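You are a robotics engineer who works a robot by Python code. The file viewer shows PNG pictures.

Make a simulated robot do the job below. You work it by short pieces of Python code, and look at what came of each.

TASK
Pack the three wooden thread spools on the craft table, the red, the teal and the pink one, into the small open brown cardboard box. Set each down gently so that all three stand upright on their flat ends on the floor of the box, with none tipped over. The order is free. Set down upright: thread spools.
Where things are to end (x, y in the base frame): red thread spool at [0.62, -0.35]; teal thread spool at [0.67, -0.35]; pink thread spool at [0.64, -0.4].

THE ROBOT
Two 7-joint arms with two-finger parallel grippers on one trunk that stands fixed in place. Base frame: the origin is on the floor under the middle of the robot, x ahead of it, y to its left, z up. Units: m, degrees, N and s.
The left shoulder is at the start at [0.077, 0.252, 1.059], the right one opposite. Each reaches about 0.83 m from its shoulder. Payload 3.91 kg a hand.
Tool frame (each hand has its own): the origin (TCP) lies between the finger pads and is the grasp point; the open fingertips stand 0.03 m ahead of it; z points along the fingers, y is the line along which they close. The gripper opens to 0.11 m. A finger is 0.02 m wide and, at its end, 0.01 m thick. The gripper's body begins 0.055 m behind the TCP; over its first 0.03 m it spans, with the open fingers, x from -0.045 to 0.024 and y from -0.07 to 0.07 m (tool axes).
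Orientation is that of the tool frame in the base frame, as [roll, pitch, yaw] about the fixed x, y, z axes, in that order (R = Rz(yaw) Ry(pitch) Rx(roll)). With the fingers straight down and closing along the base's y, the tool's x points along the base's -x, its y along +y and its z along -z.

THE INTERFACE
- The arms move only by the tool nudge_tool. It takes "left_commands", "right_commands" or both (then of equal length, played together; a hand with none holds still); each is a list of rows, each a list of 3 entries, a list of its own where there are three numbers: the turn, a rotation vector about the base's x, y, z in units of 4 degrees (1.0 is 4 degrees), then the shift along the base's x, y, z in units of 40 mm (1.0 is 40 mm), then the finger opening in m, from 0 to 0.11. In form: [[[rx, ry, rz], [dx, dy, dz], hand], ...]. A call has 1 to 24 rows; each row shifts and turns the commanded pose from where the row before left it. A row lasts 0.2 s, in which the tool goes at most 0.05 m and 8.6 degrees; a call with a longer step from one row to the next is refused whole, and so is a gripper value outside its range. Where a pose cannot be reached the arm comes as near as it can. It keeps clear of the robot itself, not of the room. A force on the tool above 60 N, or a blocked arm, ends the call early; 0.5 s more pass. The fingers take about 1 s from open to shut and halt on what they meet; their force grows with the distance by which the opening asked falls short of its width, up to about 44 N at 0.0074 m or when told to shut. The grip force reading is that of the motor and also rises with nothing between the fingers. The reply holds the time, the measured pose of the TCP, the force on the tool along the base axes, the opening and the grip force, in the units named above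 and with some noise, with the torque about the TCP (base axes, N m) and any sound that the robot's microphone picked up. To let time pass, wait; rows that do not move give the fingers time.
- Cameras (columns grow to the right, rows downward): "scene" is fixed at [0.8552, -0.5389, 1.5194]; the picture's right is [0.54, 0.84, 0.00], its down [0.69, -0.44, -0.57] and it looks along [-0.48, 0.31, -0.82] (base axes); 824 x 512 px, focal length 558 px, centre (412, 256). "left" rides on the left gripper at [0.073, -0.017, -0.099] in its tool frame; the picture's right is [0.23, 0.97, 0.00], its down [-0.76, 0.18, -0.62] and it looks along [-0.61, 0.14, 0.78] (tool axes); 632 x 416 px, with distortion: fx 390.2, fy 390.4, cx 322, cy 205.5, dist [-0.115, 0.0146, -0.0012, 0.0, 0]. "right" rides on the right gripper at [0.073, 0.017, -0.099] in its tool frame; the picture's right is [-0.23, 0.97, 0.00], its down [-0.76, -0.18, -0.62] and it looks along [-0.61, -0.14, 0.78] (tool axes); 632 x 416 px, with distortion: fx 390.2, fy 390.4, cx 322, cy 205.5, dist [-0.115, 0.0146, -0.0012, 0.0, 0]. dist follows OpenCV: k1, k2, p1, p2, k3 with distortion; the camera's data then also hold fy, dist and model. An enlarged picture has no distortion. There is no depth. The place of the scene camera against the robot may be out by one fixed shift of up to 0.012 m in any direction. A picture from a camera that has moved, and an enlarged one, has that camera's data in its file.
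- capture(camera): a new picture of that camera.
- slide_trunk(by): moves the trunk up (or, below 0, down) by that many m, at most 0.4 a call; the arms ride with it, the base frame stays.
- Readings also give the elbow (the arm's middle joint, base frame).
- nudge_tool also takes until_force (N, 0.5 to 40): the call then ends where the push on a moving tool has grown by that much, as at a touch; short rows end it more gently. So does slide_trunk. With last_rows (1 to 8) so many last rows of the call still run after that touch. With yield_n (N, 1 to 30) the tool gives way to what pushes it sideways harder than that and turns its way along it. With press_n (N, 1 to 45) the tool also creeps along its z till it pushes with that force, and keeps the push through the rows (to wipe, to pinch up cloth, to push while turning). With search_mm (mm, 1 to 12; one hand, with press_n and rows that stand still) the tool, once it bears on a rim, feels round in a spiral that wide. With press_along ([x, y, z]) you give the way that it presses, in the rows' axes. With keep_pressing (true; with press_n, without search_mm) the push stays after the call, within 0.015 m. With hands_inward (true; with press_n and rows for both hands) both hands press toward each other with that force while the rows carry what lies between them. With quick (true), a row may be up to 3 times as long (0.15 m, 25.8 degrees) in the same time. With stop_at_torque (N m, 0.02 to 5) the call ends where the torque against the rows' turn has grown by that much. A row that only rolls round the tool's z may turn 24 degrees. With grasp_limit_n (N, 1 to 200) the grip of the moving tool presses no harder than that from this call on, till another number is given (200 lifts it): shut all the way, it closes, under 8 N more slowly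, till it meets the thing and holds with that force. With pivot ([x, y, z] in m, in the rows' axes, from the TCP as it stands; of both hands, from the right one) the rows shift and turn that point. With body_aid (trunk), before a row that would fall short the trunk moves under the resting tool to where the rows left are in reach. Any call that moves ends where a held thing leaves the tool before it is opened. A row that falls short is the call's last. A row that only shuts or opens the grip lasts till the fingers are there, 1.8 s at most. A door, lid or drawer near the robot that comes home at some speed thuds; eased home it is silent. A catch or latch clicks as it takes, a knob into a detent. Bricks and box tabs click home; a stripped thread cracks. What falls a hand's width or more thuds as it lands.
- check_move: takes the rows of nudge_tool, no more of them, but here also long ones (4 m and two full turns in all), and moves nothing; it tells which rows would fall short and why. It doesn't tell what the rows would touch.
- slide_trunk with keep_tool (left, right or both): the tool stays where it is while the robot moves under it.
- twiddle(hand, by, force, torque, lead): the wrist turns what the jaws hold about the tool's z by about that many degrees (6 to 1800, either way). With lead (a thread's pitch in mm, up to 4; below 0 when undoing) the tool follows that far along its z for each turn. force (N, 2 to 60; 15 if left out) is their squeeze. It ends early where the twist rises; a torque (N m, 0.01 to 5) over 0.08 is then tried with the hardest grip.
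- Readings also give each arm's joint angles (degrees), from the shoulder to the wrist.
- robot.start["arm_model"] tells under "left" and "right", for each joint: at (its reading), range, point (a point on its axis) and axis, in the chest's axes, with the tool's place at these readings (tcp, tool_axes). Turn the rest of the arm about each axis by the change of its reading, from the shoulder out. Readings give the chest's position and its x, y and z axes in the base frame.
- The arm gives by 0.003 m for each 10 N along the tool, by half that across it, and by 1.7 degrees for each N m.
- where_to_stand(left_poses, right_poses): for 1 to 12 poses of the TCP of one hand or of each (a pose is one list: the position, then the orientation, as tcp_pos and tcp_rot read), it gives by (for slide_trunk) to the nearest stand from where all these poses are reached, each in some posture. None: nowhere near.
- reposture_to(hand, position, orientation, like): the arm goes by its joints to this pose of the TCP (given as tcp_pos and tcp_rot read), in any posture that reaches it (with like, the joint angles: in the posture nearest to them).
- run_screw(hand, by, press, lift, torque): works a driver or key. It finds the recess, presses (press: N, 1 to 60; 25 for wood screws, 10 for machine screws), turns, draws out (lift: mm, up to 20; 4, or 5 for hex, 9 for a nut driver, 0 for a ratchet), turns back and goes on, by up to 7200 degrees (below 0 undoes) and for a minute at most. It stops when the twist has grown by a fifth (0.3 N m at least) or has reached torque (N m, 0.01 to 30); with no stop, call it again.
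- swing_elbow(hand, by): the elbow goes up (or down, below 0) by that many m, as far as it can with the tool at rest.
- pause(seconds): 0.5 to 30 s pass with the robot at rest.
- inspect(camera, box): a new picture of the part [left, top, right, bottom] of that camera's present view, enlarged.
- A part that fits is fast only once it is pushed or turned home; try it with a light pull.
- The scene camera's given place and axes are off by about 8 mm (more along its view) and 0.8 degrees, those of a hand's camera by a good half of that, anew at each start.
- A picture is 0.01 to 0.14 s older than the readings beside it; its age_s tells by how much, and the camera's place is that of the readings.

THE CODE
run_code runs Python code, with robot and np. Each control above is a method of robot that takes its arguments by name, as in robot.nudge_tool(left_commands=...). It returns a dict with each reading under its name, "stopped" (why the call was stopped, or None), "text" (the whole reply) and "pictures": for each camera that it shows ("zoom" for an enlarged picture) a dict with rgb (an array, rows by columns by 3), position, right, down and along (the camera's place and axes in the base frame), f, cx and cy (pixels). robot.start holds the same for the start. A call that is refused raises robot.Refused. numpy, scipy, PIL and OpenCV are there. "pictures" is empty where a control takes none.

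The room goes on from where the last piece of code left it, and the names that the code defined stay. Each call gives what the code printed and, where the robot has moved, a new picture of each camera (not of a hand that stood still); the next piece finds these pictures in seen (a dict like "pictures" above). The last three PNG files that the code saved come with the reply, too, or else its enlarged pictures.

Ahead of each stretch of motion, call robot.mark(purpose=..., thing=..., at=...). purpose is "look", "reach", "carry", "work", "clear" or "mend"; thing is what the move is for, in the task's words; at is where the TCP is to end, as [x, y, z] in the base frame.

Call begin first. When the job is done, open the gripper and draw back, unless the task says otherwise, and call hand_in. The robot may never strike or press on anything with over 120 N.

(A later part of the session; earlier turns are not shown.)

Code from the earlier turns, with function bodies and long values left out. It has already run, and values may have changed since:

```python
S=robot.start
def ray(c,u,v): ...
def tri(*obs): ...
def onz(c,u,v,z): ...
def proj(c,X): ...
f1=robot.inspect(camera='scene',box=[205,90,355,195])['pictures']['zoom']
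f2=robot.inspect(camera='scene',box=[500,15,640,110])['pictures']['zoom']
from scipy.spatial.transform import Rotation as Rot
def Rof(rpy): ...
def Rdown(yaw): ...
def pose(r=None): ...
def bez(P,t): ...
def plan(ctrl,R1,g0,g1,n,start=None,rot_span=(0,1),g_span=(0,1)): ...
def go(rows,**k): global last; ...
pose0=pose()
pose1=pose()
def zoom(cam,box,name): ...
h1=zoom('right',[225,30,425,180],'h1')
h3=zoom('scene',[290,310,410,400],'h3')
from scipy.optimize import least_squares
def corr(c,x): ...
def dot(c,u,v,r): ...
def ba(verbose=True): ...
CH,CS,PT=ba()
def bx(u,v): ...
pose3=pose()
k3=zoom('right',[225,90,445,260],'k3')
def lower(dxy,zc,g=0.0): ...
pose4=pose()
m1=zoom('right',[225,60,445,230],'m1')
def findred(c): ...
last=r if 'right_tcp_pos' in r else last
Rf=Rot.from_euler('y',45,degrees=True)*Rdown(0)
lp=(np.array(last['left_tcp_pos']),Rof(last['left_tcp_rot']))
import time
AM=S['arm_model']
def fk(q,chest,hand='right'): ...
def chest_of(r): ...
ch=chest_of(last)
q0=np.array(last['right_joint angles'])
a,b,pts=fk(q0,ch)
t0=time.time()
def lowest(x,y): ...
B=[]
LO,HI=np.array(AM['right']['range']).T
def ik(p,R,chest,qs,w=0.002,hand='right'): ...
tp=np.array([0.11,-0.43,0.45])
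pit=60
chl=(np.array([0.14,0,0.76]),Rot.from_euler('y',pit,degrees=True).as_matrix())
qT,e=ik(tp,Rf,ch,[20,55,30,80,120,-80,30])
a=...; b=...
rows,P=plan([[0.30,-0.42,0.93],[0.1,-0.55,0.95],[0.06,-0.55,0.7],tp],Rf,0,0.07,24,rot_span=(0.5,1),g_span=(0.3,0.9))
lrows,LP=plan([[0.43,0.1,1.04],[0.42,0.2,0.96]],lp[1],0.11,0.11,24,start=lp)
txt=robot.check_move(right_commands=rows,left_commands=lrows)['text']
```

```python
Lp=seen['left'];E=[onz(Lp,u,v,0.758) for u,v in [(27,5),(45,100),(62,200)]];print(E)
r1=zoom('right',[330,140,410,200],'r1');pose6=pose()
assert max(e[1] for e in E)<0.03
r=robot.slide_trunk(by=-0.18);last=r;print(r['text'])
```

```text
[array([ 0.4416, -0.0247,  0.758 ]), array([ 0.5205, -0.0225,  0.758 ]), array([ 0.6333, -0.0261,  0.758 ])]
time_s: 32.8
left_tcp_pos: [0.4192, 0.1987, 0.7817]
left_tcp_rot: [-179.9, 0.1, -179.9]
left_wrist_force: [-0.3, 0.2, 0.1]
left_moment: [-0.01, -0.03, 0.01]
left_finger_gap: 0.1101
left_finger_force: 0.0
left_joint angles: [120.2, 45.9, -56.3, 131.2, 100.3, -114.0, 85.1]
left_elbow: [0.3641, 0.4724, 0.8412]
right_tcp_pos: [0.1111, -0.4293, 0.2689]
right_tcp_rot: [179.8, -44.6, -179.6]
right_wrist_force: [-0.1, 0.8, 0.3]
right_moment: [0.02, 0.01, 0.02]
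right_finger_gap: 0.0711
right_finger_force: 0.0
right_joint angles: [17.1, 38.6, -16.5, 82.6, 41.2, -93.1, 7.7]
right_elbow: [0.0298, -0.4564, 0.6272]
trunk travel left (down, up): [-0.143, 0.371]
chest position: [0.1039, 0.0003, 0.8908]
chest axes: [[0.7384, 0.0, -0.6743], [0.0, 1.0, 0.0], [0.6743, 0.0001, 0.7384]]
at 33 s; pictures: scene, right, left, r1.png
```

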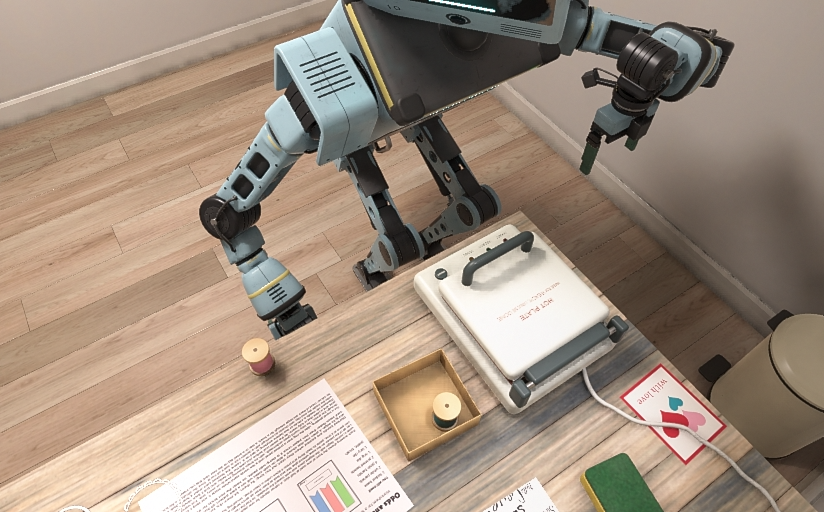

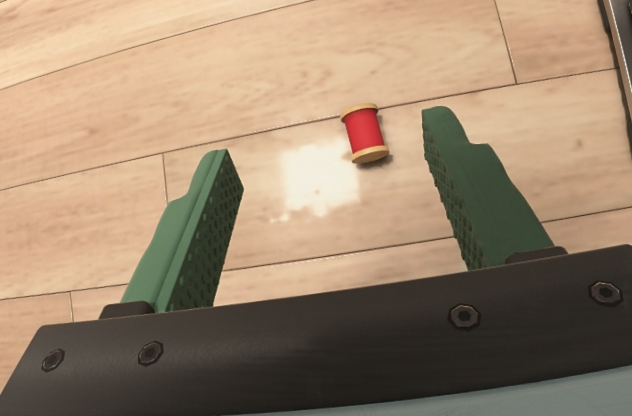

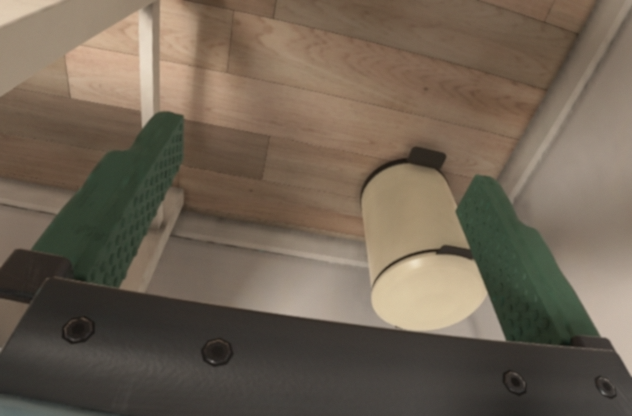

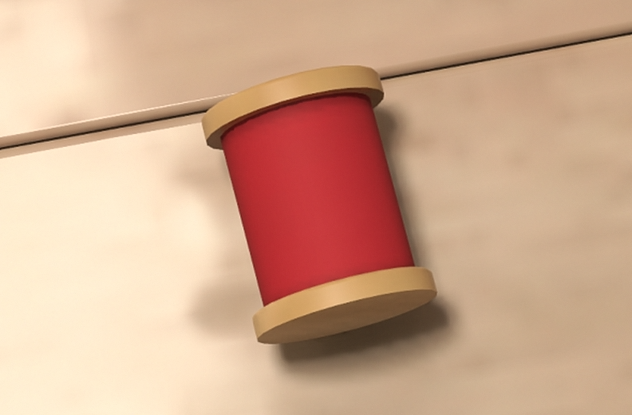

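```python
r2=zoom('right',[315,90,415,175],'r2');pose7=pose()
s7=seen['scene']
def ony(c,u,v,y):
    p,d=ray(c,u,v);return p+d*(y-p[1])/d[1]
ch7=chest_of(last)
chl=(np.array([0.137,0,0.748]),Rot.from_euler('y',51,degrees=True).as_matrix())
H=ony(corr(s7,CS),458,19,0);Hc=ch7[1].T@(H-ch7[0]);print('head lens',H,Hc,'at bottom',chl[0]+chl[1]@Hc,'top (+0.18)',chl[0]+chl[1]@(Hc+[0,0,0.18]))
print(ony(corr(s7,CS),465,103,0))
print('flanges r1',onz(corr(r1,CH),293,108,0.019),onz(corr(r1,CH),345,305,0.019))
r3=zoom('scene',[260,0,620,200],'r3')
```

```text
head lens [0.1696 0.     0.9791] [-0.011  -0.0003  0.1095] at bottom [ 0.2152 -0.0003  0.8255] top (+0.18) [ 0.3551 -0.0003  0.9388]
[0.21   0.     0.8273]
flanges r1 [-0.0019 -0.4191  0.019 ] [ 0.0409 -0.4152  0.019 ]
at 33 s; pictures: r2.png, r3.png
```

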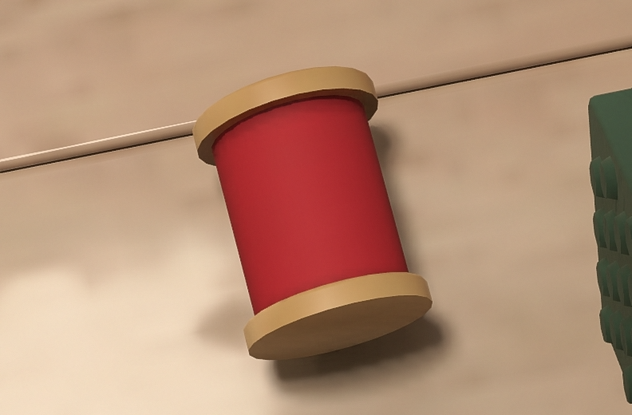

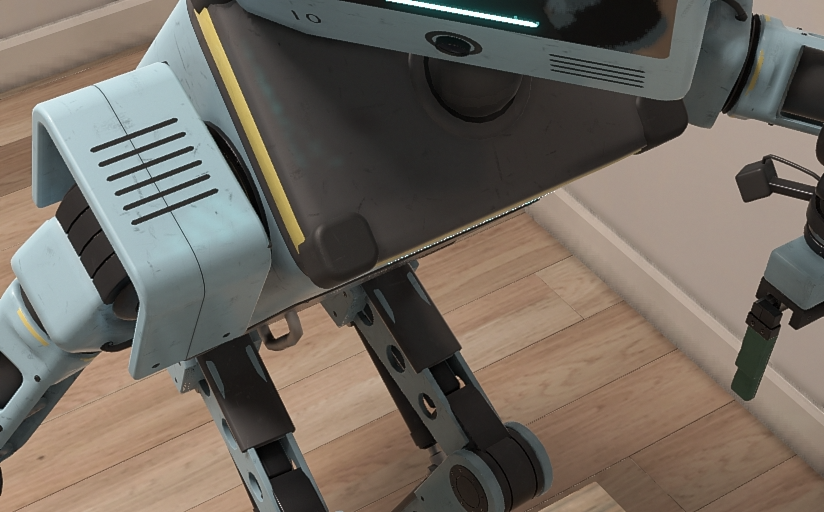

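```python
r=robot.slide_trunk(by=-0.09);last=r;print(r['text'])
```

```text
time_s: 34.5
left_tcp_pos: [0.419, 0.1991, 0.692]
left_tcp_rot: [-179.8, 0.2, -179.9]
left_wrist_force: [-0.2, -0.8, 0.8]
left_moment: [0.01, -0.01, 0.01]
left_finger_gap: 0.1101
left_finger_force: 0.0
left_joint angles: [124.3, 46.0, -53.3, 136.2, 104.2, -115.0, 90.7]
left_elbow: [0.3913, 0.4719, 0.7427]
right_tcp_pos: [0.1118, -0.431, 0.1805]
right_tcp_rot: [180.0, -45.2, -179.8]
right_wrist_force: [-0.1, -0.2, -0.1]
right_moment: [0.03, 0.04, 0.03]
right_finger_gap: 0.0711
right_finger_force: 0.1
right_joint angles: [16.9, 39.8, -15.7, 85.6, 41.6, -91.6, 8.9]
right_elbow: [0.0366, -0.4571, 0.5419]
trunk travel left (down, up): [-0.053, 0.461]
chest position: [0.1325, 0.0002, 0.796]
chest axes: [[0.6819, 0.0, -0.7314], [0.0, 1.0, 0.0], [0.7314, 0.0, 0.6819]]
at 34 s; pictures: scene, right, left
```

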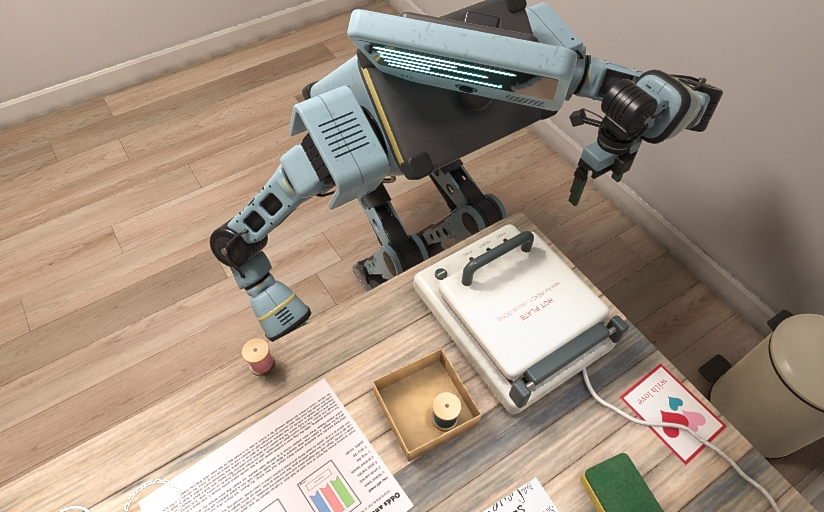

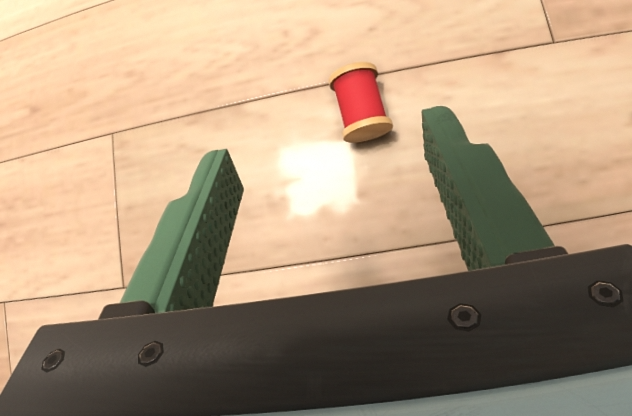

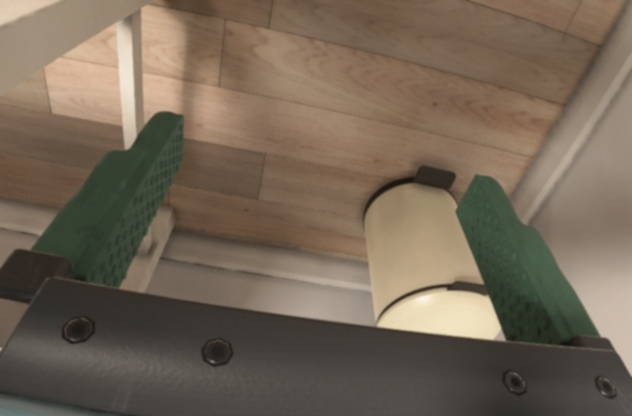

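```python
s8=seen['scene'];ch8=chest_of(last);pose8=pose();q8=np.array(last['right_joint angles'])
def inframe(c,fr):
    d=dict(c);p,A=fr;d['position']=A.T@(c['position']-p)
    for k in('right','down','along'):d[k]=A.T@c[k]
    return d
chl=(np.array([0.150,0,0.743]),Rot.from_euler('y',49.6,degrees=True).as_matrix())
for a,b in [((458,19),(469,90)),((560,44),(560,110))]:
    X,e=tri((inframe(corr(s7,CS),ch7),*a),(inframe(corr(s8,CS),ch8),*b));print(X,e,'now',ch8[0]+ch8[1]@X,'bottom',chl[0]+chl[1]@X)
for y in(0.05,0,-0.05):print('top corner',ony(corr(s8,CS),575,55,y))
r4=zoom('right',[305,55,425,150],'r4')
# motor box corners in tool frame
fr=lambda ps:(ps[0],ps[1].as_matrix())
pl=(np.array(S['left_tcp_pos']),Rof(S['left_tcp_rot']))
for a,b,c in [((416,220),(557,156),(385,245)),((525,176),(655,117),(516,185))]:
    print('motor',tri((inframe(corr(f1,CS),fr(pose0)),*a),(inframe(corr(f2,CS),fr(pl)),*b),(inframe(corr(h3,CS),fr(pose1)),*c)))
sh=fk(q8,chl)[2][1];print('shoulder',sh)
for b in (25,30,35,40,45):
    R=Rot.from_euler('z',5,degrees=True)*Rot.from_euler('y',-b,degrees=True)*Rdown(0)
    tcp=np.array([0.003,-0.419,0.019])-0.016*R.apply([0,0,1])
    q,e=ik(tcp,R,chl,q8);print(b,np.linalg.norm(tcp-0.19*R.apply([0,0,1])-sh),np.round(q),e)
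```

```text
[ 0.0042 -0.0572  0.2037] [np.float64(0.0010696645545971374), np.float64(0.0010696645545972725)] now [ 0.2843 -0.057   0.9318] bottom [ 0.3078 -0.0572  0.8718]
[0.0984 0.0988 0.21  ] [np.float64(0.0005035280381949195), np.float64(0.0005035280381947381)] now [0.3531 0.099  0.8672] bottom [0.3736 0.0988 0.8042]
top corner [0.3923 0.05   1.0218]
top corner [0.4322 0.     1.0649]
top corner [ 0.4721 -0.05    1.1079]
motor (array([-0.0423, -0.0137, -0.0583]), [np.float64(0.0006696006600838076), np.float64(0.0004342572131354234), np.float64(0.000581463162849709)])
motor (array([-0.043 ,  0.0159, -0.0584]), [np.float64(0.0006962372315423177), np.float64(0.0005484016269884708), np.float64(0.0002487189488573659)])
shoulder [ 0.163  -0.252   0.7278]
25 0.6032362469305113 [  0.  28. -22.  51.  26.  28.   4.] 0.004091006669090518
30 0.617415077151865 [  3.  26. -24.  43.  25.  38.   6.] 0.00533775979577372
35 0.6325826303952613 [  8.  24. -26.  32.  23.  49.   8.] 0.008669411302260444
40 0.6485583223020254 [ 17.  19. -31.  11.  23.  63.  12.] 0.38419559768248535
45 0.6651668586552442 [ 17.  18. -29.  11.  24.  66.  11.] 1.5206324293344426
at 34 s; pictures: r4.png
```

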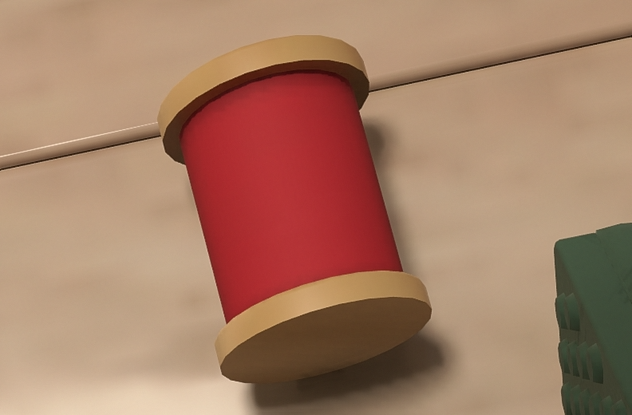

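```python
def tipxy(c,ps,u,v):return onz(inframe(corr(c,CH),fr(ps)),u,v,0.03)
for nm,c,ps,uvs in [('h1',h1,pose1,[(538,232),(86,322)]),('k3',k3,pose3,[(409,72),(159,124)]),('m1',m1,pose4,[(480,134),(93,211)]),('r4',r4,pose8,[(555,240)]),('r2',r2,pose7,[(589,97)]),('full',seen['right'],pose8,[(422,109.5),(225.5,149)])]:
    print(nm,[tipxy(c,ps,*uv) for uv in uvs],c['f'],c['cx'],c['cy'])
top=[(r1,293,108),(r2,286,116),(r4,264,107)];bot=[(r1,345,305),(r2,338.5,316),(r4,323,327)]
for o in(top,bot):
    print([onz(corr(c,CH),u,v,0.019) for c,u,v in o],tri(*[(corr(c,CH),u,v) for c,u,v in o])[0])
c=corr(r4,CH)
print('width',np.linalg.norm(onz(c,160,137,0.019)-onz(c,368,78,0.019)),np.linalg.norm(onz(c,217,357,0.019)-onz(c,430,297,0.019)))
for a,b in [((184,160),(226,322)),((359,105),(403,270))]:
    e=onz(c,*b,0.019)-onz(c,*a,0.019);print(np.degrees(np.arctan2(e[1],e[0])))
for hd in(-5.6,10,25):
    Rs=Rot.from_euler('z',hd,degrees=True)*Rot.from_euler('y',-60,degrees=True)*Rdown(180)
    for seed in([20,60,10,110,90,-50,-100],[20,60,10,110,-90,50,60],[0,30,10,110,0,-30,-160]):
        q,e=ik(np.array([0.515,-0.395,0.792]),Rs,ch,seed);print(hd,np.round(q),round(e,3),fk(q,ch)[2][3])
```

```text
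h1 [array([0.01  , 0.0308, 0.03  ]), array([ 0.01  , -0.0313,  0.03  ])] 1042.2 307.5 482.9
k3 [array([0.0082, 0.0174, 0.03  ]), array([ 0.0079, -0.0211,  0.03  ])] 935.1 283.6 282.4
m1 [array([0.0095, 0.0285, 0.03  ]), array([ 0.0096, -0.0316,  0.03  ])] 929.6 283.5 355.7
r4 [array([0.0103, 0.0364, 0.03  ])] 1642.6 129.9 648.7
r2 [array([0.0086, 0.0337, 0.03  ])] 1866.1 106.7 560.5
full [array([0.0103, 0.0366, 0.03  ]), array([ 0.0102, -0.0361,  0.03  ])] 390.2 322.0 205.5
[array([-0.0019, -0.4191,  0.019 ]), array([-0.0019, -0.4192,  0.019 ]), array([-0.0019, -0.4175,  0.019 ])] [-0.0019 -0.4186  0.0189]
[array([ 0.0409, -0.4152,  0.019 ]), array([ 0.0411, -0.4154,  0.019 ]), array([ 0.0401, -0.4137,  0.019 ])] [ 0.042  -0.4148  0.0243]
width 0.0381544109652451 0.038225745217140464
5.168353707364964
4.624717656955723
-5.6 [  24.   56.   -8.  125.   10.  -52. -129.] 0.002 [ 0.0801 -0.5253  0.8674]
-5.6 [  25.   28.    9.  125. -163.   59.   16.] 0.015 [ 0.0683 -0.4144  0.7682]
-5.6 [  24.   35.    5.  125.   16.  -57. -155.] 0.001 [ 0.0665 -0.4465  0.7885]
10 [  19.   64.   -4.  121.   29.  -34. -145.] 0.001 [ 0.0719 -0.5498  0.9077]
10 [  19.   58.    0.  121. -147.   37.   27.] 0.001 [ 0.065  -0.5353  0.8826]
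10 [  19.   53.    3.  121.   36.  -40. -160.] 0.001 [ 0.0607 -0.5196  0.8601]
25 [  24.   78.  -15.  114.   58.  -14. -168.] 0.003 [ 0.0945 -0.577   0.9821]
25 [  20.   73.   -7.  114. -116.   19.    3.] 0.002 [ 0.0843 -0.5703  0.9572]
25 [  22.   77.  -13.  114.   60.  -16. -171.] 0.007 [ 0.0916 -0.5754  0.9755]
at 34 s; pictures: none, as the robot has not moved
```

```python
r=robot.slide_trunk(by=-0.05);last=r;print({k:r[k] for k in r if k.startswith(('chest','trunk','stopped','right_tcp','left_tcp'))})
psi=4.9;ax=np.array([np.cos(np.radians(psi)),np.sin(np.radians(psi)),0])
Cs=np.array([0.0193,-0.4158,0.019])
Rg=Rot.from_euler('z',psi,degrees=True)*Rot.from_euler('y',-30,degrees=True)*Rdown(0);zt_=Rg.apply([0,0,1])
G=Cs+0.0016*ax-0.018*zt_;pre=G-0.052*zt_
rows,P=plan([[0.06,-0.422,0.125],pre-0.04*zt_,pre],Rg,0.071,0.066,13,rot_span=(0,0.95))
print(G,P)
txt=robot.check_move(right_commands=rows+[[[0,0,0],list(map(float,0.026*zt_/0.04)),0.066]]*2)['text'];print(txt)
if txt=='every row is in reach':
    robot.mark(purpose='mend',thing='red thread spool',at=list(map(float,G)))
    go(rows);pose9=pose()
    r5=zoom('right',[215,30,445,200],'r5')
```

```text
{'stopped': None, 'left_tcp_pos': [0.4185, 0.1994, 0.642], 'left_tcp_rot': [-179.8, 0.1, -179.9], 'right_tcp_pos': [0.1114, -0.4297, 0.1286], 'right_tcp_rot': [179.8, -45.0, -179.8], 'trunk travel left (down, up)': [-0.003, 0.511], 'chest position': [0.1397, -0.0002, 0.7587], 'chest axes': [[0.6743, 0.0, -0.7385], [0.0, 1.0, 0.0], [0.7385, 0.0, 0.6743]]}
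[ 0.0119 -0.4164  0.0346] [[ 0.1114 -0.4297  0.1286]
 [ 0.1067 -0.429   0.1283]
 [ 0.0986 -0.428   0.1276]
 [ 0.0877 -0.4268  0.1266]
 [ 0.0747 -0.4256  0.1252]
 [ 0.0602 -0.4244  0.1233]
 [ 0.0448 -0.4233  0.1208]
 [ 0.0293 -0.4224  0.1176]
 [ 0.0143 -0.4215  0.1135]
 [ 0.0006 -0.4207  0.1081]
 [-0.0104 -0.42    0.1011]
 [-0.0163 -0.4193  0.0921]
 [-0.0159 -0.4189  0.084 ]
 [-0.014  -0.4187  0.0796]]
every row is in reach
{'stopped': None, 'time_s': 38.7, 'right_tcp_pos': [-0.0129, -0.4192, 0.0802], 'right_tcp_rot': [179.9, 29.9, -175.1], 'right_wrist_force': [0.0, -0.9, 0.4], 'right_moment': [-0.03, 0.02, -0.01], 'right_finger_gap': 0.068, 'right_finger_force': 0.0, 'right_joint angles': [-7.9, 27.0, -15.1, 57.3, 20.9, 31.4, 5.5], 'right_elbow': [-0.074, -0.3972, 0.5513]}
at 39 s; pictures: scene, right, left, r5.png
```

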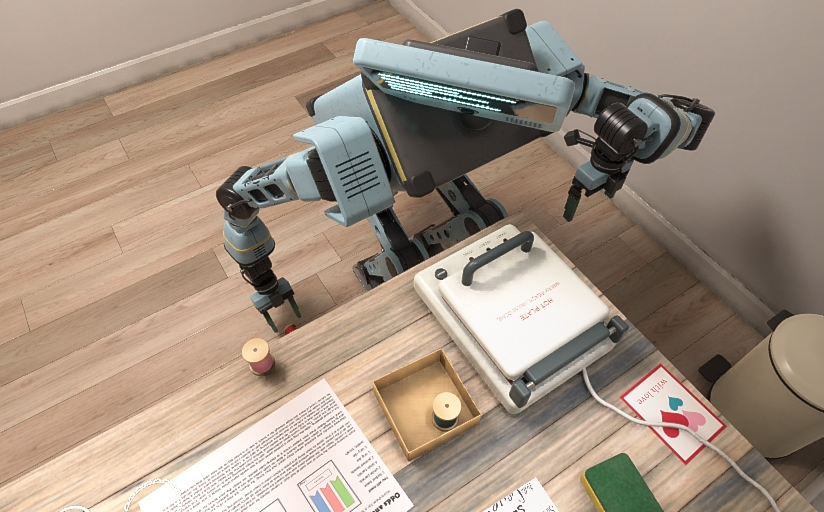

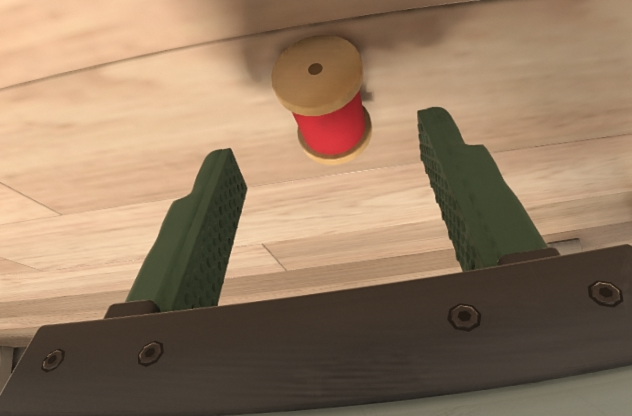

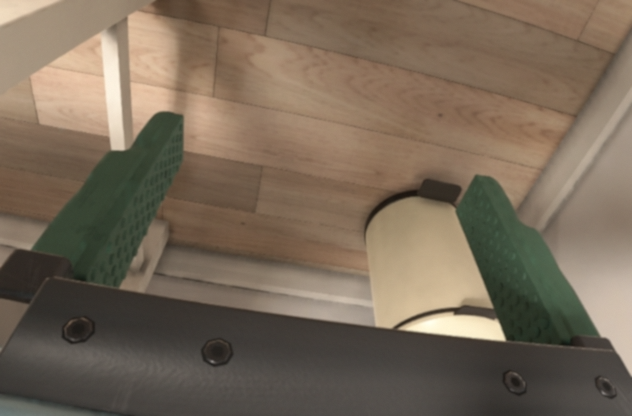

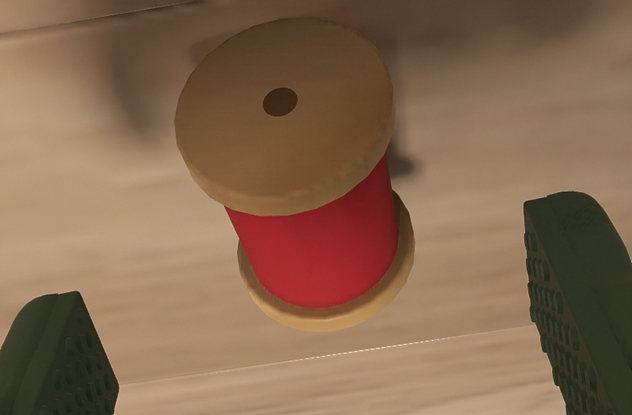

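```python
print([tipxy(r5,pose9,*uv) for uv in [(524,203),(78,291),(120,387)]])
hl=dot(r5,280,102,26);print(onz(corr(r5,CH),*hl,0.019),'expected',Cs-0.024*ax)
c=seen['right'];print([tipxy(c,pose9,*uv) for uv in [(418,110),(229.5,148)]],onz(corr(c,CH),*dot(c,315,68,10),0.019))
print(c['position'],r5['position'],c['along'],r5['along'])
```

```text
[array([0.0104, 0.0344, 0.03  ]), array([ 0.0108, -0.0354,  0.03  ]), array([-0.0084, -0.0352,  0.03  ])]
[-0.0056 -0.4185  0.019 ] expected [-0.0046 -0.4179  0.019 ]
[array([0.0109, 0.0347, 0.03  ]), array([ 0.0108, -0.0357,  0.03  ])] [-0.0058 -0.4186  0.019 ]
[-0.1274 -0.4112  0.1285] [-0.1274 -0.4112  0.1285] [ 0.9241 -0.062  -0.3771] [ 0.9241 -0.062  -0.3771]
at 39 s; pictures: none, as the robot has not moved
```

```python
G2=G+np.array([-0.001,0,-0.0003])
rows,P=plan([G2],Rg,0.066,0.052,6)
go(rows,until_force=4.0)
if last['stopped'] is None:
    go([[[0,0,0],[0,0,0],0.0]],grasp_limit_n=30)
pose10=pose()
r6=zoom('right',[215,30,445,220],'r6')
```

```text
{'stopped': None, 'time_s': 41.1, 'right_tcp_pos': [0.0096, -0.4153, 0.0345], 'right_tcp_rot': [179.9, 30.0, -175.0], 'right_wrist_force': [-0.7, -0.7, 0.2], 'right_moment': [-0.02, 0.0, -0.03], 'right_finger_gap': 0.0534, 'right_finger_force': 0.1, 'right_joint angles': [4.6, 24.2, -20.4, 41.3, 18.3, 35.4, 9.3], 'right_elbow': [-0.0332, -0.3797, 0.5001]}
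{'stopped': None, 'time_s': 42.7, 'right_tcp_pos': [0.0096, -0.4167, 0.0354], 'right_tcp_rot': [179.8, 30.0, -175.0], 'right_wrist_force': [-0.9, -0.1, -0.5], 'right_mean force': [-0.12, -0.14, -0.25], 'right_moment': [0.02, -0.02, 0.02], 'right_finger_gap': 0.0307, 'right_finger_force': 25.5, 'right_joint angles': [4.6, 24.2, -20.5, 41.1, 18.3, 35.5, 9.3], 'right_elbow': [-0.0327, -0.3772, 0.5019]}
at 43 s; pictures: scene, right, r6.png
```

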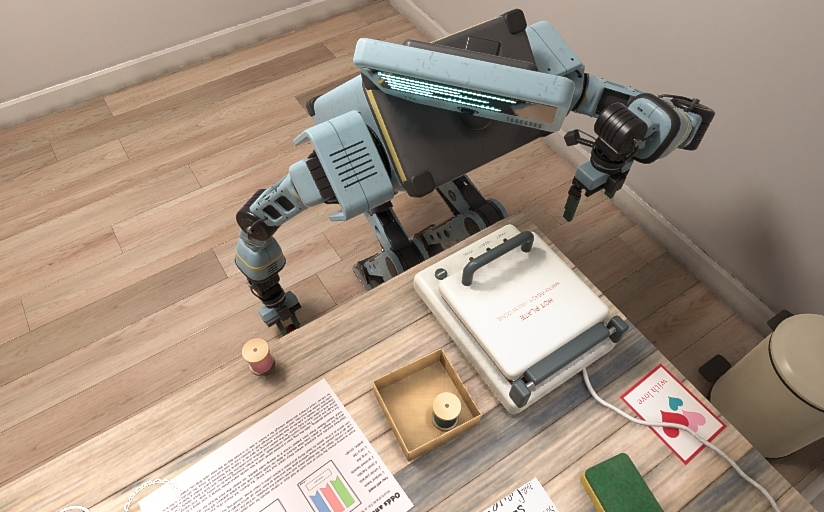

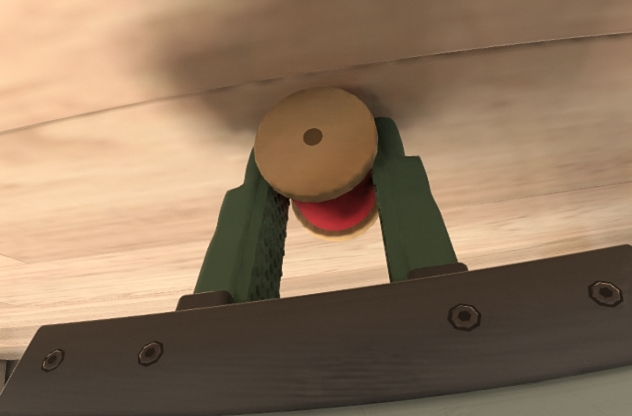

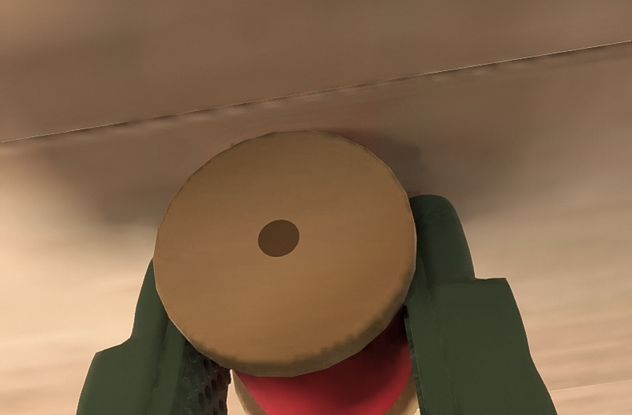

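```python
hole10=dot(r6,279,238,30);Xh=onz(corr(r6,CH),*hole10,0.019);print(hole10,Xh)
Ct=pose10[1].inv().apply(Cs+[-0.0008,0,0]-pose10[0]);Ct[1]=0;upt=pose10[1].inv().apply(-ax);upt[1]=0;upt/=np.linalg.norm(upt);print(Ct,upt)
robot.mark(purpose='mend',thing='red thread spool',at=[0.515,-0.395,0.792])
r=robot.slide_trunk(by=0.32);last=r;print(r['text'])
r7=zoom('right',[215,30,445,220],'r7');print(dot(r7,279,238,30))
```

```text
(np.float64(278.225), np.float64(237.84416666666667)) [-0.0045 -0.4193  0.019 ]
[0.0005 0.     0.0187] [ 0.866  0.    -0.5  ]
time_s: 47.0
left_tcp_pos: [0.4197, 0.1995, 0.9608]
left_tcp_rot: [-179.8, 0.0, -179.9]
left_wrist_force: [0.0, -0.1, -0.3]
left_moment: [0.0, 0.0, -0.01]
left_finger_gap: 0.1101
left_finger_force: 0.0
left_joint angles: [109.2, 43.9, -57.1, 123.3, 95.3, -114.8, 78.0]
left_elbow: [0.3327, 0.4631, 1.0189]
right_tcp_pos: [0.0102, -0.4157, 0.3529]
right_tcp_rot: [-179.7, 30.3, -175.1]
right_wrist_force: [-0.2, -0.6, 0.0]
right_moment: [0.02, -0.01, -0.01]
right_finger_gap: 0.0307
right_finger_force: 26.6
right_joint angles: [-11.8, 25.9, -14.0, 56.4, 13.3, 21.1, 11.5]
right_elbow: [-0.1144, -0.3912, 0.8218]
trunk travel left (down, up): [-0.323, 0.191]
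chest position: [0.0603, 0.0002, 1.0721]
chest axes: [[0.8449, 0.0, -0.5349], [0.0, 1.0, -0.0001], [0.5349, 0.0, 0.8449]]
(np.float64(278.2290268456376), np.float64(237.79194630872485))
at 47 s; pictures: scene, right, left, r7.png
```

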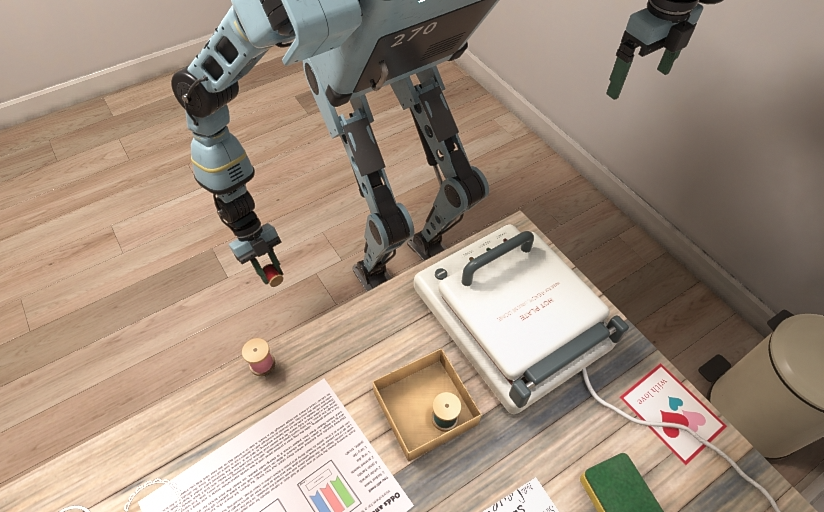

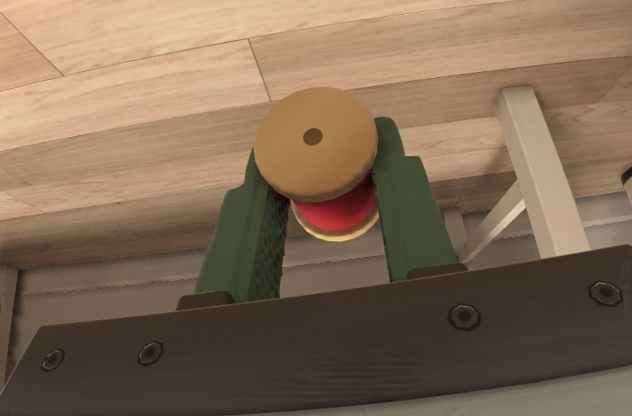

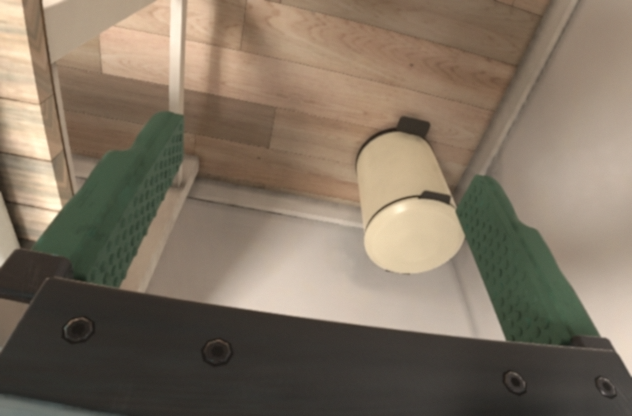

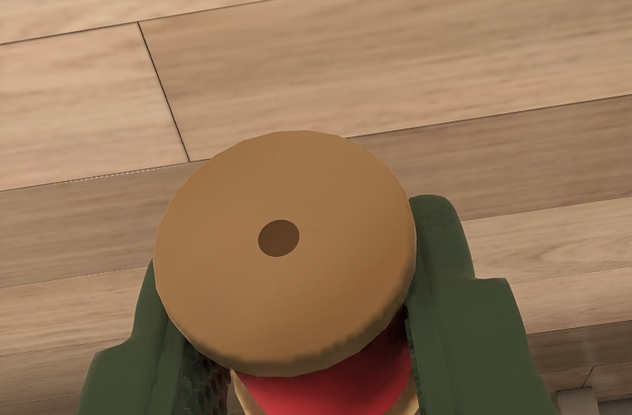

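```python
def Rt(hd,pit,roll):return Rot.from_euler('z',hd,degrees=True)*Rot.from_euler('y',-pit,degrees=True)*Rdown(roll)
def rows_from(Ps,Rs,gs):
    return [[list(map(float,np.degrees((Rs[i+1]*Rs[i].inv()).as_rotvec())/4)),list(map(float,(np.array(Ps[i+1])-Ps[i])/0.04)),float(gs[i+1] if np.ndim(gs) else gs)] for i in range(len(Ps)-1)]
def boxpts(lo,hi,n=5):
    return np.array(np.meshgrid(*[np.linspace(a,b,n) for a,b in zip(lo,hi)])).reshape(3,-1).T
HAND=np.vstack([boxpts([-0.028,-0.075,-0.115],[0.028,0.075,-0.055]),boxpts([-0.047,-0.02,-0.1],[0,0.02,-0.055]),boxpts([0.05,-0.01,-0.125],[0.1,0.045,-0.08]),boxpts([-0.055,-0.055,-0.24],[0.055,0.055,-0.12]),boxpts([-0.03,-0.035,-0.05],[0.03,0.035,0.048])])
def clear(p,R,pts=HAND):
    W=p+R.apply(pts)
    def db(lo,hi):return np.linalg.norm(np.maximum(0,np.maximum(np.array(lo)-W,W-np.array(hi))),axis=1).min()
    return np.array([db([0.42,-1.3,0.62],[1.1,-0.02,0.758]),db([0.436,-0.562,0.75],[0.476,-0.522,0.808]),db([0.44,-0.29,0.75],[0.73,-0.06,0.84]),db([0.582,-0.436,0.75],[0.703,-0.316,0.80])])
Rset=Rt(-5.6,60,180);print('up',Rset.apply(upt))
SP=np.array([0.525,-0.395,0.758+0.024]);Tset=SP-Rset.apply(Ct);print('Tset',Tset)
hov=Tset+[0,0,0.03]
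_,P=plan([[0.10,-0.50,0.55],[0.20,-0.55,0.86],[0.33,-0.46,0.95],[hov[0]-0.02,hov[1],0.915],hov],Rset,0,0,24)
u=np.linspace(0,1,25);w=np.r_[0,np.cumsum(np.r_[0.7,np.ones(21),0.7,0.3])];w/=w[-1]
Rs=[pose()[1]]+[Rt(4.9-10.5*a,30+30*a,180*a) for a in w[1:]]
rows=rows_from(P,Rs,0.0)
print(max(np.linalg.norm(r_[0])*4 for r_ in rows),max(np.linalg.norm(r_[1])*.04 for r_ in rows))
q=np.array(last['right_joint angles']);chn=chest_of(last)
for p,R in zip(P,Rs):
    q,e=ik(p,R,chn,q);print(p,np.round(clear(p,R),3),np.round(q),round(e,2))
print(robot.check_move(right_commands=rows)['text'])
idx=[0,4,8,11,14,17,20,24]
Pc=[P[i] for i in idx]+[Tset,[0.52,-0.395,0.805],[0.525,-0.395,0.812],[0.525,-0.395,0.875],[0.62,-0.353,0.875],[0.62,-0.353,0.815],[0.62,-0.353,0.88],[0.456,-0.542,0.88],[0.456,-0.542,0.812],[0.456,-0.542,0.88],[0.64,-0.4,0.88],[0.64,-0.4,0.815]]
Rc=[Rs[i] for i in idx]+[Rset,Rt(-5.6,30,180)]+[Rt(-5.6,0,180)]*5+[Rt(-5.6,0,90)]*5
print(robot.check_move(right_commands=rows_from([np.array(p) for p in Pc],Rc,0.0))['text'])
```

```text
up [ 0. -0.  1.]
Tset [ 0.5087 -0.3934  0.7909]
7.806998732870372 0.04908705335151994
[ 0.0102 -0.4157  0.3529] [0.44  0.512 0.525 0.639] [-12.  26. -14.  56.  13.  21.  11.] 0.0
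[ 0.0149 -0.4201  0.3633] [0.429 0.499 0.523 0.628] [-14.  26. -12.  60.  12.  20.   8.] 0.0
[ 0.0219 -0.4263  0.3791] [0.416 0.483 0.514 0.613] [-17.  27.  -9.  64.   9.  19.   2.] 0.0
[ 0.0309 -0.4341  0.3998] [0.398 0.465 0.497 0.595] [-20.  28.  -6.  70.   6.  17.  -3.] 0.0
[ 0.0417 -0.4428  0.4252] [0.375 0.444 0.477 0.576] [-24.  29.  -2.  77.   4.  15.  -7.] 0.0
[ 0.0543 -0.4521  0.4548] [0.349 0.416 0.457 0.549] [-29.  30.   2.  84.   1.  13. -11.] 0.0
[ 0.0684 -0.4614  0.4881] [0.319 0.385 0.436 0.521] [-34.  31.   6.  92.  -1.  11. -14.] 0.0
[ 0.0842 -0.4703  0.5246] [0.289 0.354 0.409 0.492] [-39.  33.  11.  99.  -4.   8. -17.] 0.0
[ 0.1017 -0.4784  0.5636] [0.261 0.324 0.379 0.459] [-44.  34.  16. 106.  -6.   6. -19.] 0.0
[ 0.1209 -0.4852  0.6046] [0.236 0.298 0.347 0.427] [-50.  36.  22. 114.  -8.   4. -21.] 0.0
[ 0.1421 -0.4903  0.6467] [0.215 0.262 0.316 0.395] [-56.  38.  28. 120.  -9.   1. -22.] 0.0
[ 0.1654 -0.4934  0.6891] [0.194 0.225 0.286 0.364] [-62.  39.  36. 127. -10.  -1. -24.] 0.0
[ 0.1911 -0.4939  0.731 ] [0.169 0.187 0.259 0.335] [-65.  38.  44. 133.  38.  -6. -75.] 0.02
[ 0.2193 -0.4917  0.771 ] [0.139 0.155 0.235 0.308] [-65.  37.  52. 138.  49. -12. -88.] 0.0
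[ 0.2503 -0.4863  0.808 ] [0.117 0.123 0.209 0.276] [-65.  39.  60. 142.  48. -18. -88.] 0.0
[ 0.284  -0.4776  0.8401] [0.108 0.099 0.181 0.243] [-65.  44.  67. 143.  52. -21. -93.] 0.82
[ 0.3201 -0.466   0.8657] [0.097 0.085 0.152 0.212] [-61.  49.  73. 143.  54. -27. -96.] 1.44
[ 0.3574 -0.4521  0.8831] [0.08  0.066 0.126 0.183] [-58.  57.  75. 143.  49. -34. -93.] 1.52
[ 0.3943 -0.4371  0.8912] [0.07  0.066 0.106 0.156] [-58.  67.  76. 143.  40. -40. -87.] 1.02
[ 0.4286 -0.4227  0.8901] [0.068 0.077 0.091 0.128] [-57.  75.  74. 143.  29. -47. -82.] 0.0
[ 0.4583 -0.4104  0.8809] [0.062 0.085 0.079 0.098] [-57.  83.  73. 140.  22. -49. -82.] 0.0
[ 0.4813 -0.4014  0.8661] [0.05  0.085 0.058 0.07 ] [-59.  89.  71. 136.  16. -50. -83.] 0.0
[ 0.4968 -0.3961  0.8487] [0.036 0.073 0.032 0.048] [-61.  93.  69. 133.   9. -51. -85.] 0.0
[ 0.5052 -0.3938  0.8326] [0.023 0.066 0.022 0.033] [-63.  96.  68. 131.   4. -51. -85.] 0.0
[ 0.5087 -0.3934  0.8209] [0.013 0.062 0.021 0.023] [-64.  98.  67. 129.   1. -51. -85.] 0.0
right hand would fall short: row 15, 16, 17, 18 (row 15: joint 4 at its end (1 is at the shoulder); short by 0.024 m and 4.0 degrees; another posture of the arm reaches the last pose; with body_aid the robot looks for a place from which the rows are in reach)
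right hand would fall short: row 5, 6, 7 (row 5: joint 4 at its end (1 is at the shoulder); short by 0.113 m and 20.0 degrees; another posture of the arm reaches the last pose; with body_aid the robot looks for a place from which the rows are in reach)
at 47 s; pictures: scene
```

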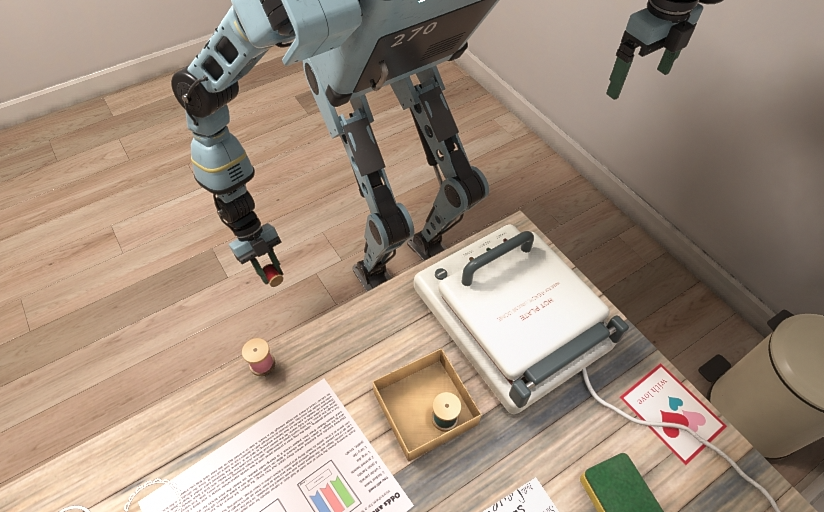

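```python
def sweep(ctrl,bump,n=32):
    _,P=plan(ctrl,Rset,0,0,n)
    s=np.r_[0,np.cumsum(np.linalg.norm(np.diff(P,axis=0),axis=1))];s/=s[-1]
    u=np.linspace(0,1,n+1);a=np.clip(u/0.88,0,1);a=0.3*(3*a**2-2*a**3)+0.7*a
    b=np.sin(np.pi*np.clip(s/0.93,0,1)**1.4)**2
    pit=30+30*np.clip(s/0.65,0,1)
    Rs=[pose()[1]]+[Rt(4.9-10.5*a[i]+bump*b[i],pit[i],180*a[i]) for i in range(1,n+1)]
    return P,Rs
P,Rs=sweep([[0.17,-0.52,0.50],[0.27,-0.60,0.82],[0.33,-0.48,0.96],[hov[0]-0.02,hov[1],0.915],hov],14)
rows=rows_from(P,Rs,0.0)
print(max(np.linalg.norm(r_[0])*4 for r_ in rows),max(np.linalg.norm(r_[1])*.04 for r_ in rows))
q=np.array(last['right_joint angles']);sh=fk(q,chn)[2][1]
for i,(p,R) in enumerate(zip(P,Rs)):
    q,e=ik(p,R,chn,q);print(i,p,np.round(clear(p,R),3),np.round(q),round(e,2),round(np.linalg.norm(p-0.19*R.apply([0,0,1])-sh),3))
print(robot.check_move(right_commands=rows[:24])['text'])
idx=[0,6,10,13,16,18,20,22,24,26,32]
Pc=[P[i] for i in idx]+[Tset,[0.52,-0.395,0.805],[0.525,-0.395,0.812],[0.525,-0.395,0.875],[0.62,-0.353,0.875],[0.62,-0.353,0.815],[0.62,-0.353,0.88],[0.456,-0.542,0.88],[0.456,-0.542,0.812],[0.456,-0.542,0.88],[0.64,-0.4,0.88],[0.64,-0.4,0.815]]
Rc=[Rs[i] for i in idx]+[Rset,Rt(-5.6,30,180)]+[Rt(-5.6,0,180)]*5+[Rt(-5.6,0,90)]*5
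print(robot.check_move(right_commands=rows_from([np.array(p) for p in Pc],Rc,0.0))['text'])
```

```text
8.599800946603771 0.036724072011177805
0 [ 0.0102 -0.4157  0.3529] [0.44  0.512 0.525 0.639] [-12.  26. -14.  56.  13.  21.  11.] 0.0 0.593
1 [ 0.0158 -0.4194  0.3582] [0.429 0.501 0.523 0.628] [-12.  26. -13.  58.  12.  20.   9.] 0.0 0.589
2 [ 0.0236 -0.4245  0.3659] [0.418 0.488 0.517 0.616] [-14.  27. -11.  61.  10.  19.   5.] 0.0 0.583
3 [ 0.0332 -0.4308  0.376 ] [0.405 0.473 0.506 0.602] [-15.  28.  -9.  64.   9.  18.   2.] 0.0 0.575
4 [ 0.0444 -0.4382  0.3886] [0.39  0.456 0.491 0.586] [-17.  29.  -7.  68.   7.  16.  -1.] 0.0 0.565
5 [ 0.0569 -0.4463  0.4036] [0.369 0.438 0.475 0.569] [-19.  30.  -5.  72.   5.  15.  -4.] 0.0 0.554
6 [ 0.0705 -0.4551  0.4211] [0.346 0.419 0.457 0.551] [-21.  31.  -3.  76.   3.  14.  -8.] 0.0 0.541
7 [ 0.0848 -0.4641  0.441 ] [0.324 0.396 0.44  0.527] [-24.  32.  -0.  81.   0.  13. -11.] 0.0 0.528
8 [ 0.0998 -0.4733  0.4632] [0.302 0.369 0.423 0.502] [-26.  34.   2.  85.  -2.  12. -13.] 0.0 0.513
9 [ 0.1153 -0.4823  0.4874] [0.277 0.342 0.405 0.478] [-29.  36.   5.  89.  -4.  11. -16.] 0.0 0.497
10 [ 0.1311 -0.4908  0.5136] [0.251 0.316 0.383 0.455] [-32.  38.   9.  94.  -6.  11. -19.] 0.0 0.482
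11 [ 0.1473 -0.4988  0.5415] [0.226 0.292 0.362 0.431] [-35.  40.  12.  98.  -9.  11. -22.] 0.0 0.466
12 [ 0.1637 -0.5058  0.5709] [0.203 0.271 0.34  0.404] [-39.  41.  17. 102. -11.  11. -24.] 0.0 0.45
13 [ 0.1803 -0.5118  0.6015] [0.182 0.25  0.316 0.379] [-43.  43.  22. 106. -14.  12. -27.] 0.0 0.435
14 [ 0.1972 -0.5164  0.633 ] [0.159 0.214 0.293 0.355] [-46.  45.  27. 109. -16.  13. -29.] 0.0 0.42
15 [ 0.2145 -0.5194  0.665 ] [0.14  0.178 0.271 0.329] [-50.  45.  33. 113. -19.  14. -32.] 0.0 0.406
16 [ 0.2321 -0.5207  0.6971] [0.122 0.146 0.252 0.302] [-53.  46.  39. 116. -21.  14. -34.] 0.0 0.391
17 [ 0.2503 -0.5201  0.7291] [0.104 0.12  0.234 0.279] [-56.  46.  44. 119. -23.  14. -35.] 0.0 0.376
18 [ 0.2691 -0.5172  0.7602] [0.087 0.102 0.219 0.259] [-58.  47.  50. 123. -25.  12. -36.] 0.0 0.36
19 [ 0.2888 -0.512   0.7899] [0.08  0.085 0.204 0.239] [-61.  48.  55. 127. -27.   9. -37.] 0.0 0.342
20 [ 0.3094 -0.5044  0.8175] [0.072 0.071 0.187 0.219] [-65.  50.  61. 131. -33.   4. -32.] 0.0 0.323
21 [ 0.3312 -0.4942  0.8421] [0.069 0.058 0.17  0.201] [ -65.   51.   65.  135.   47.   -6. -114.] 0.03 0.303
22 [ 0.3541 -0.4818  0.8626] [0.062 0.048 0.152 0.185] [ -58.   53.   66.  138.   42.  -17. -112.] 0.0 0.286
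23 [ 0.378  -0.4675  0.8778] [0.063 0.047 0.134 0.168] [ -51.   57.   65.  141.   36.  -27. -109.] 0.0 0.273
24 [ 0.4022 -0.4522  0.887 ] [0.07  0.053 0.12  0.151] [ -47.   63.   64.  142.   29.  -35. -105.] 0.0 0.267
25 [ 0.4259 -0.4371  0.8896] [0.074 0.063 0.107 0.13 ] [ -44.   70.   61.  142.   23.  -42. -101.] 0.0 0.267
26 [ 0.4479 -0.4234  0.8861] [0.073 0.072 0.09  0.109] [-44.  77.  59. 141.  18. -46. -98.] 0.0 0.273
27 [ 0.467  -0.4121  0.8778] [0.067 0.079 0.066 0.088] [-44.  83.  57. 139.  14. -49. -96.] 0.0 0.283
28 [ 0.4826 -0.4037  0.8662] [0.058 0.082 0.046 0.069] [-45.  89.  55. 136.  10. -51. -94.] 0.0 0.295
29 [ 0.4942 -0.3981  0.8531] [0.045 0.074 0.032 0.052] [-47.  93.  54. 134.   7. -51. -90.] 0.0 0.306
30 [ 0.5019 -0.395   0.8402] [0.032 0.068 0.025 0.039] [-49.  96.  54. 132.   4. -51. -87.] 0.0 0.317
31 [ 0.5065 -0.3937  0.8292] [0.021 0.065 0.022 0.03 ] [-50.  98.  53. 130.   2. -51. -84.] 0.0 0.324
32 [ 0.5087 -0.3934  0.8209] [0.013 0.062 0.021 0.023] [-52.  99.  53. 129.  -0. -51. -82.] 0.0 0.33
every row is in reach
every row is in reach
at 47 s; pictures: scene
```

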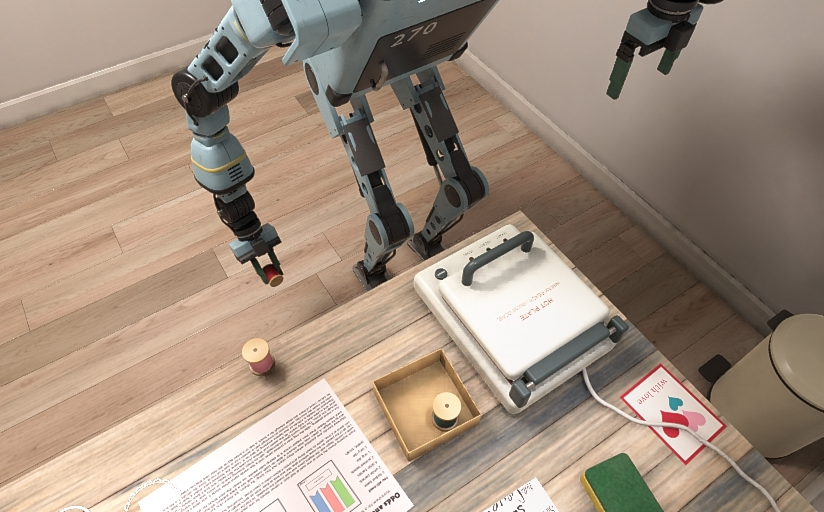

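```python
robot.mark(purpose='mend',thing='red thread spool',at=list(map(float,Tset)))
go(rows[:24]);print([l for l in last['text'].split('\n') if 'heard' in l or 'short' in l])
r8=zoom('right',[215,30,445,220],'r8');print(dot(r8,279,238,30))
print(robot.check_move(right_commands=rows[24:])['text'])
```

```text
{'stopped': None, 'time_s': 53.7, 'right_tcp_pos': [0.4027, -0.4506, 0.8883], 'right_tcp_rot': [-147.1, -53.8, -40.0], 'right_wrist_force': [0.2, -0.3, -1.1], 'right_moment': [-0.02, -0.02, 0.0], 'right_finger_gap': 0.0307, 'right_finger_force': 25.6, 'right_joint angles': [-20.6, 53.2, 48.9, 142.4, -138.8, 46.1, 53.7], 'right_elbow': [-0.0554, -0.5326, 0.9375]}
[]
(np.float64(278.54309623430964), np.float64(238.4753138075314))
every row is in reach
at 54 s; pictures: scene, right, r8.png
```

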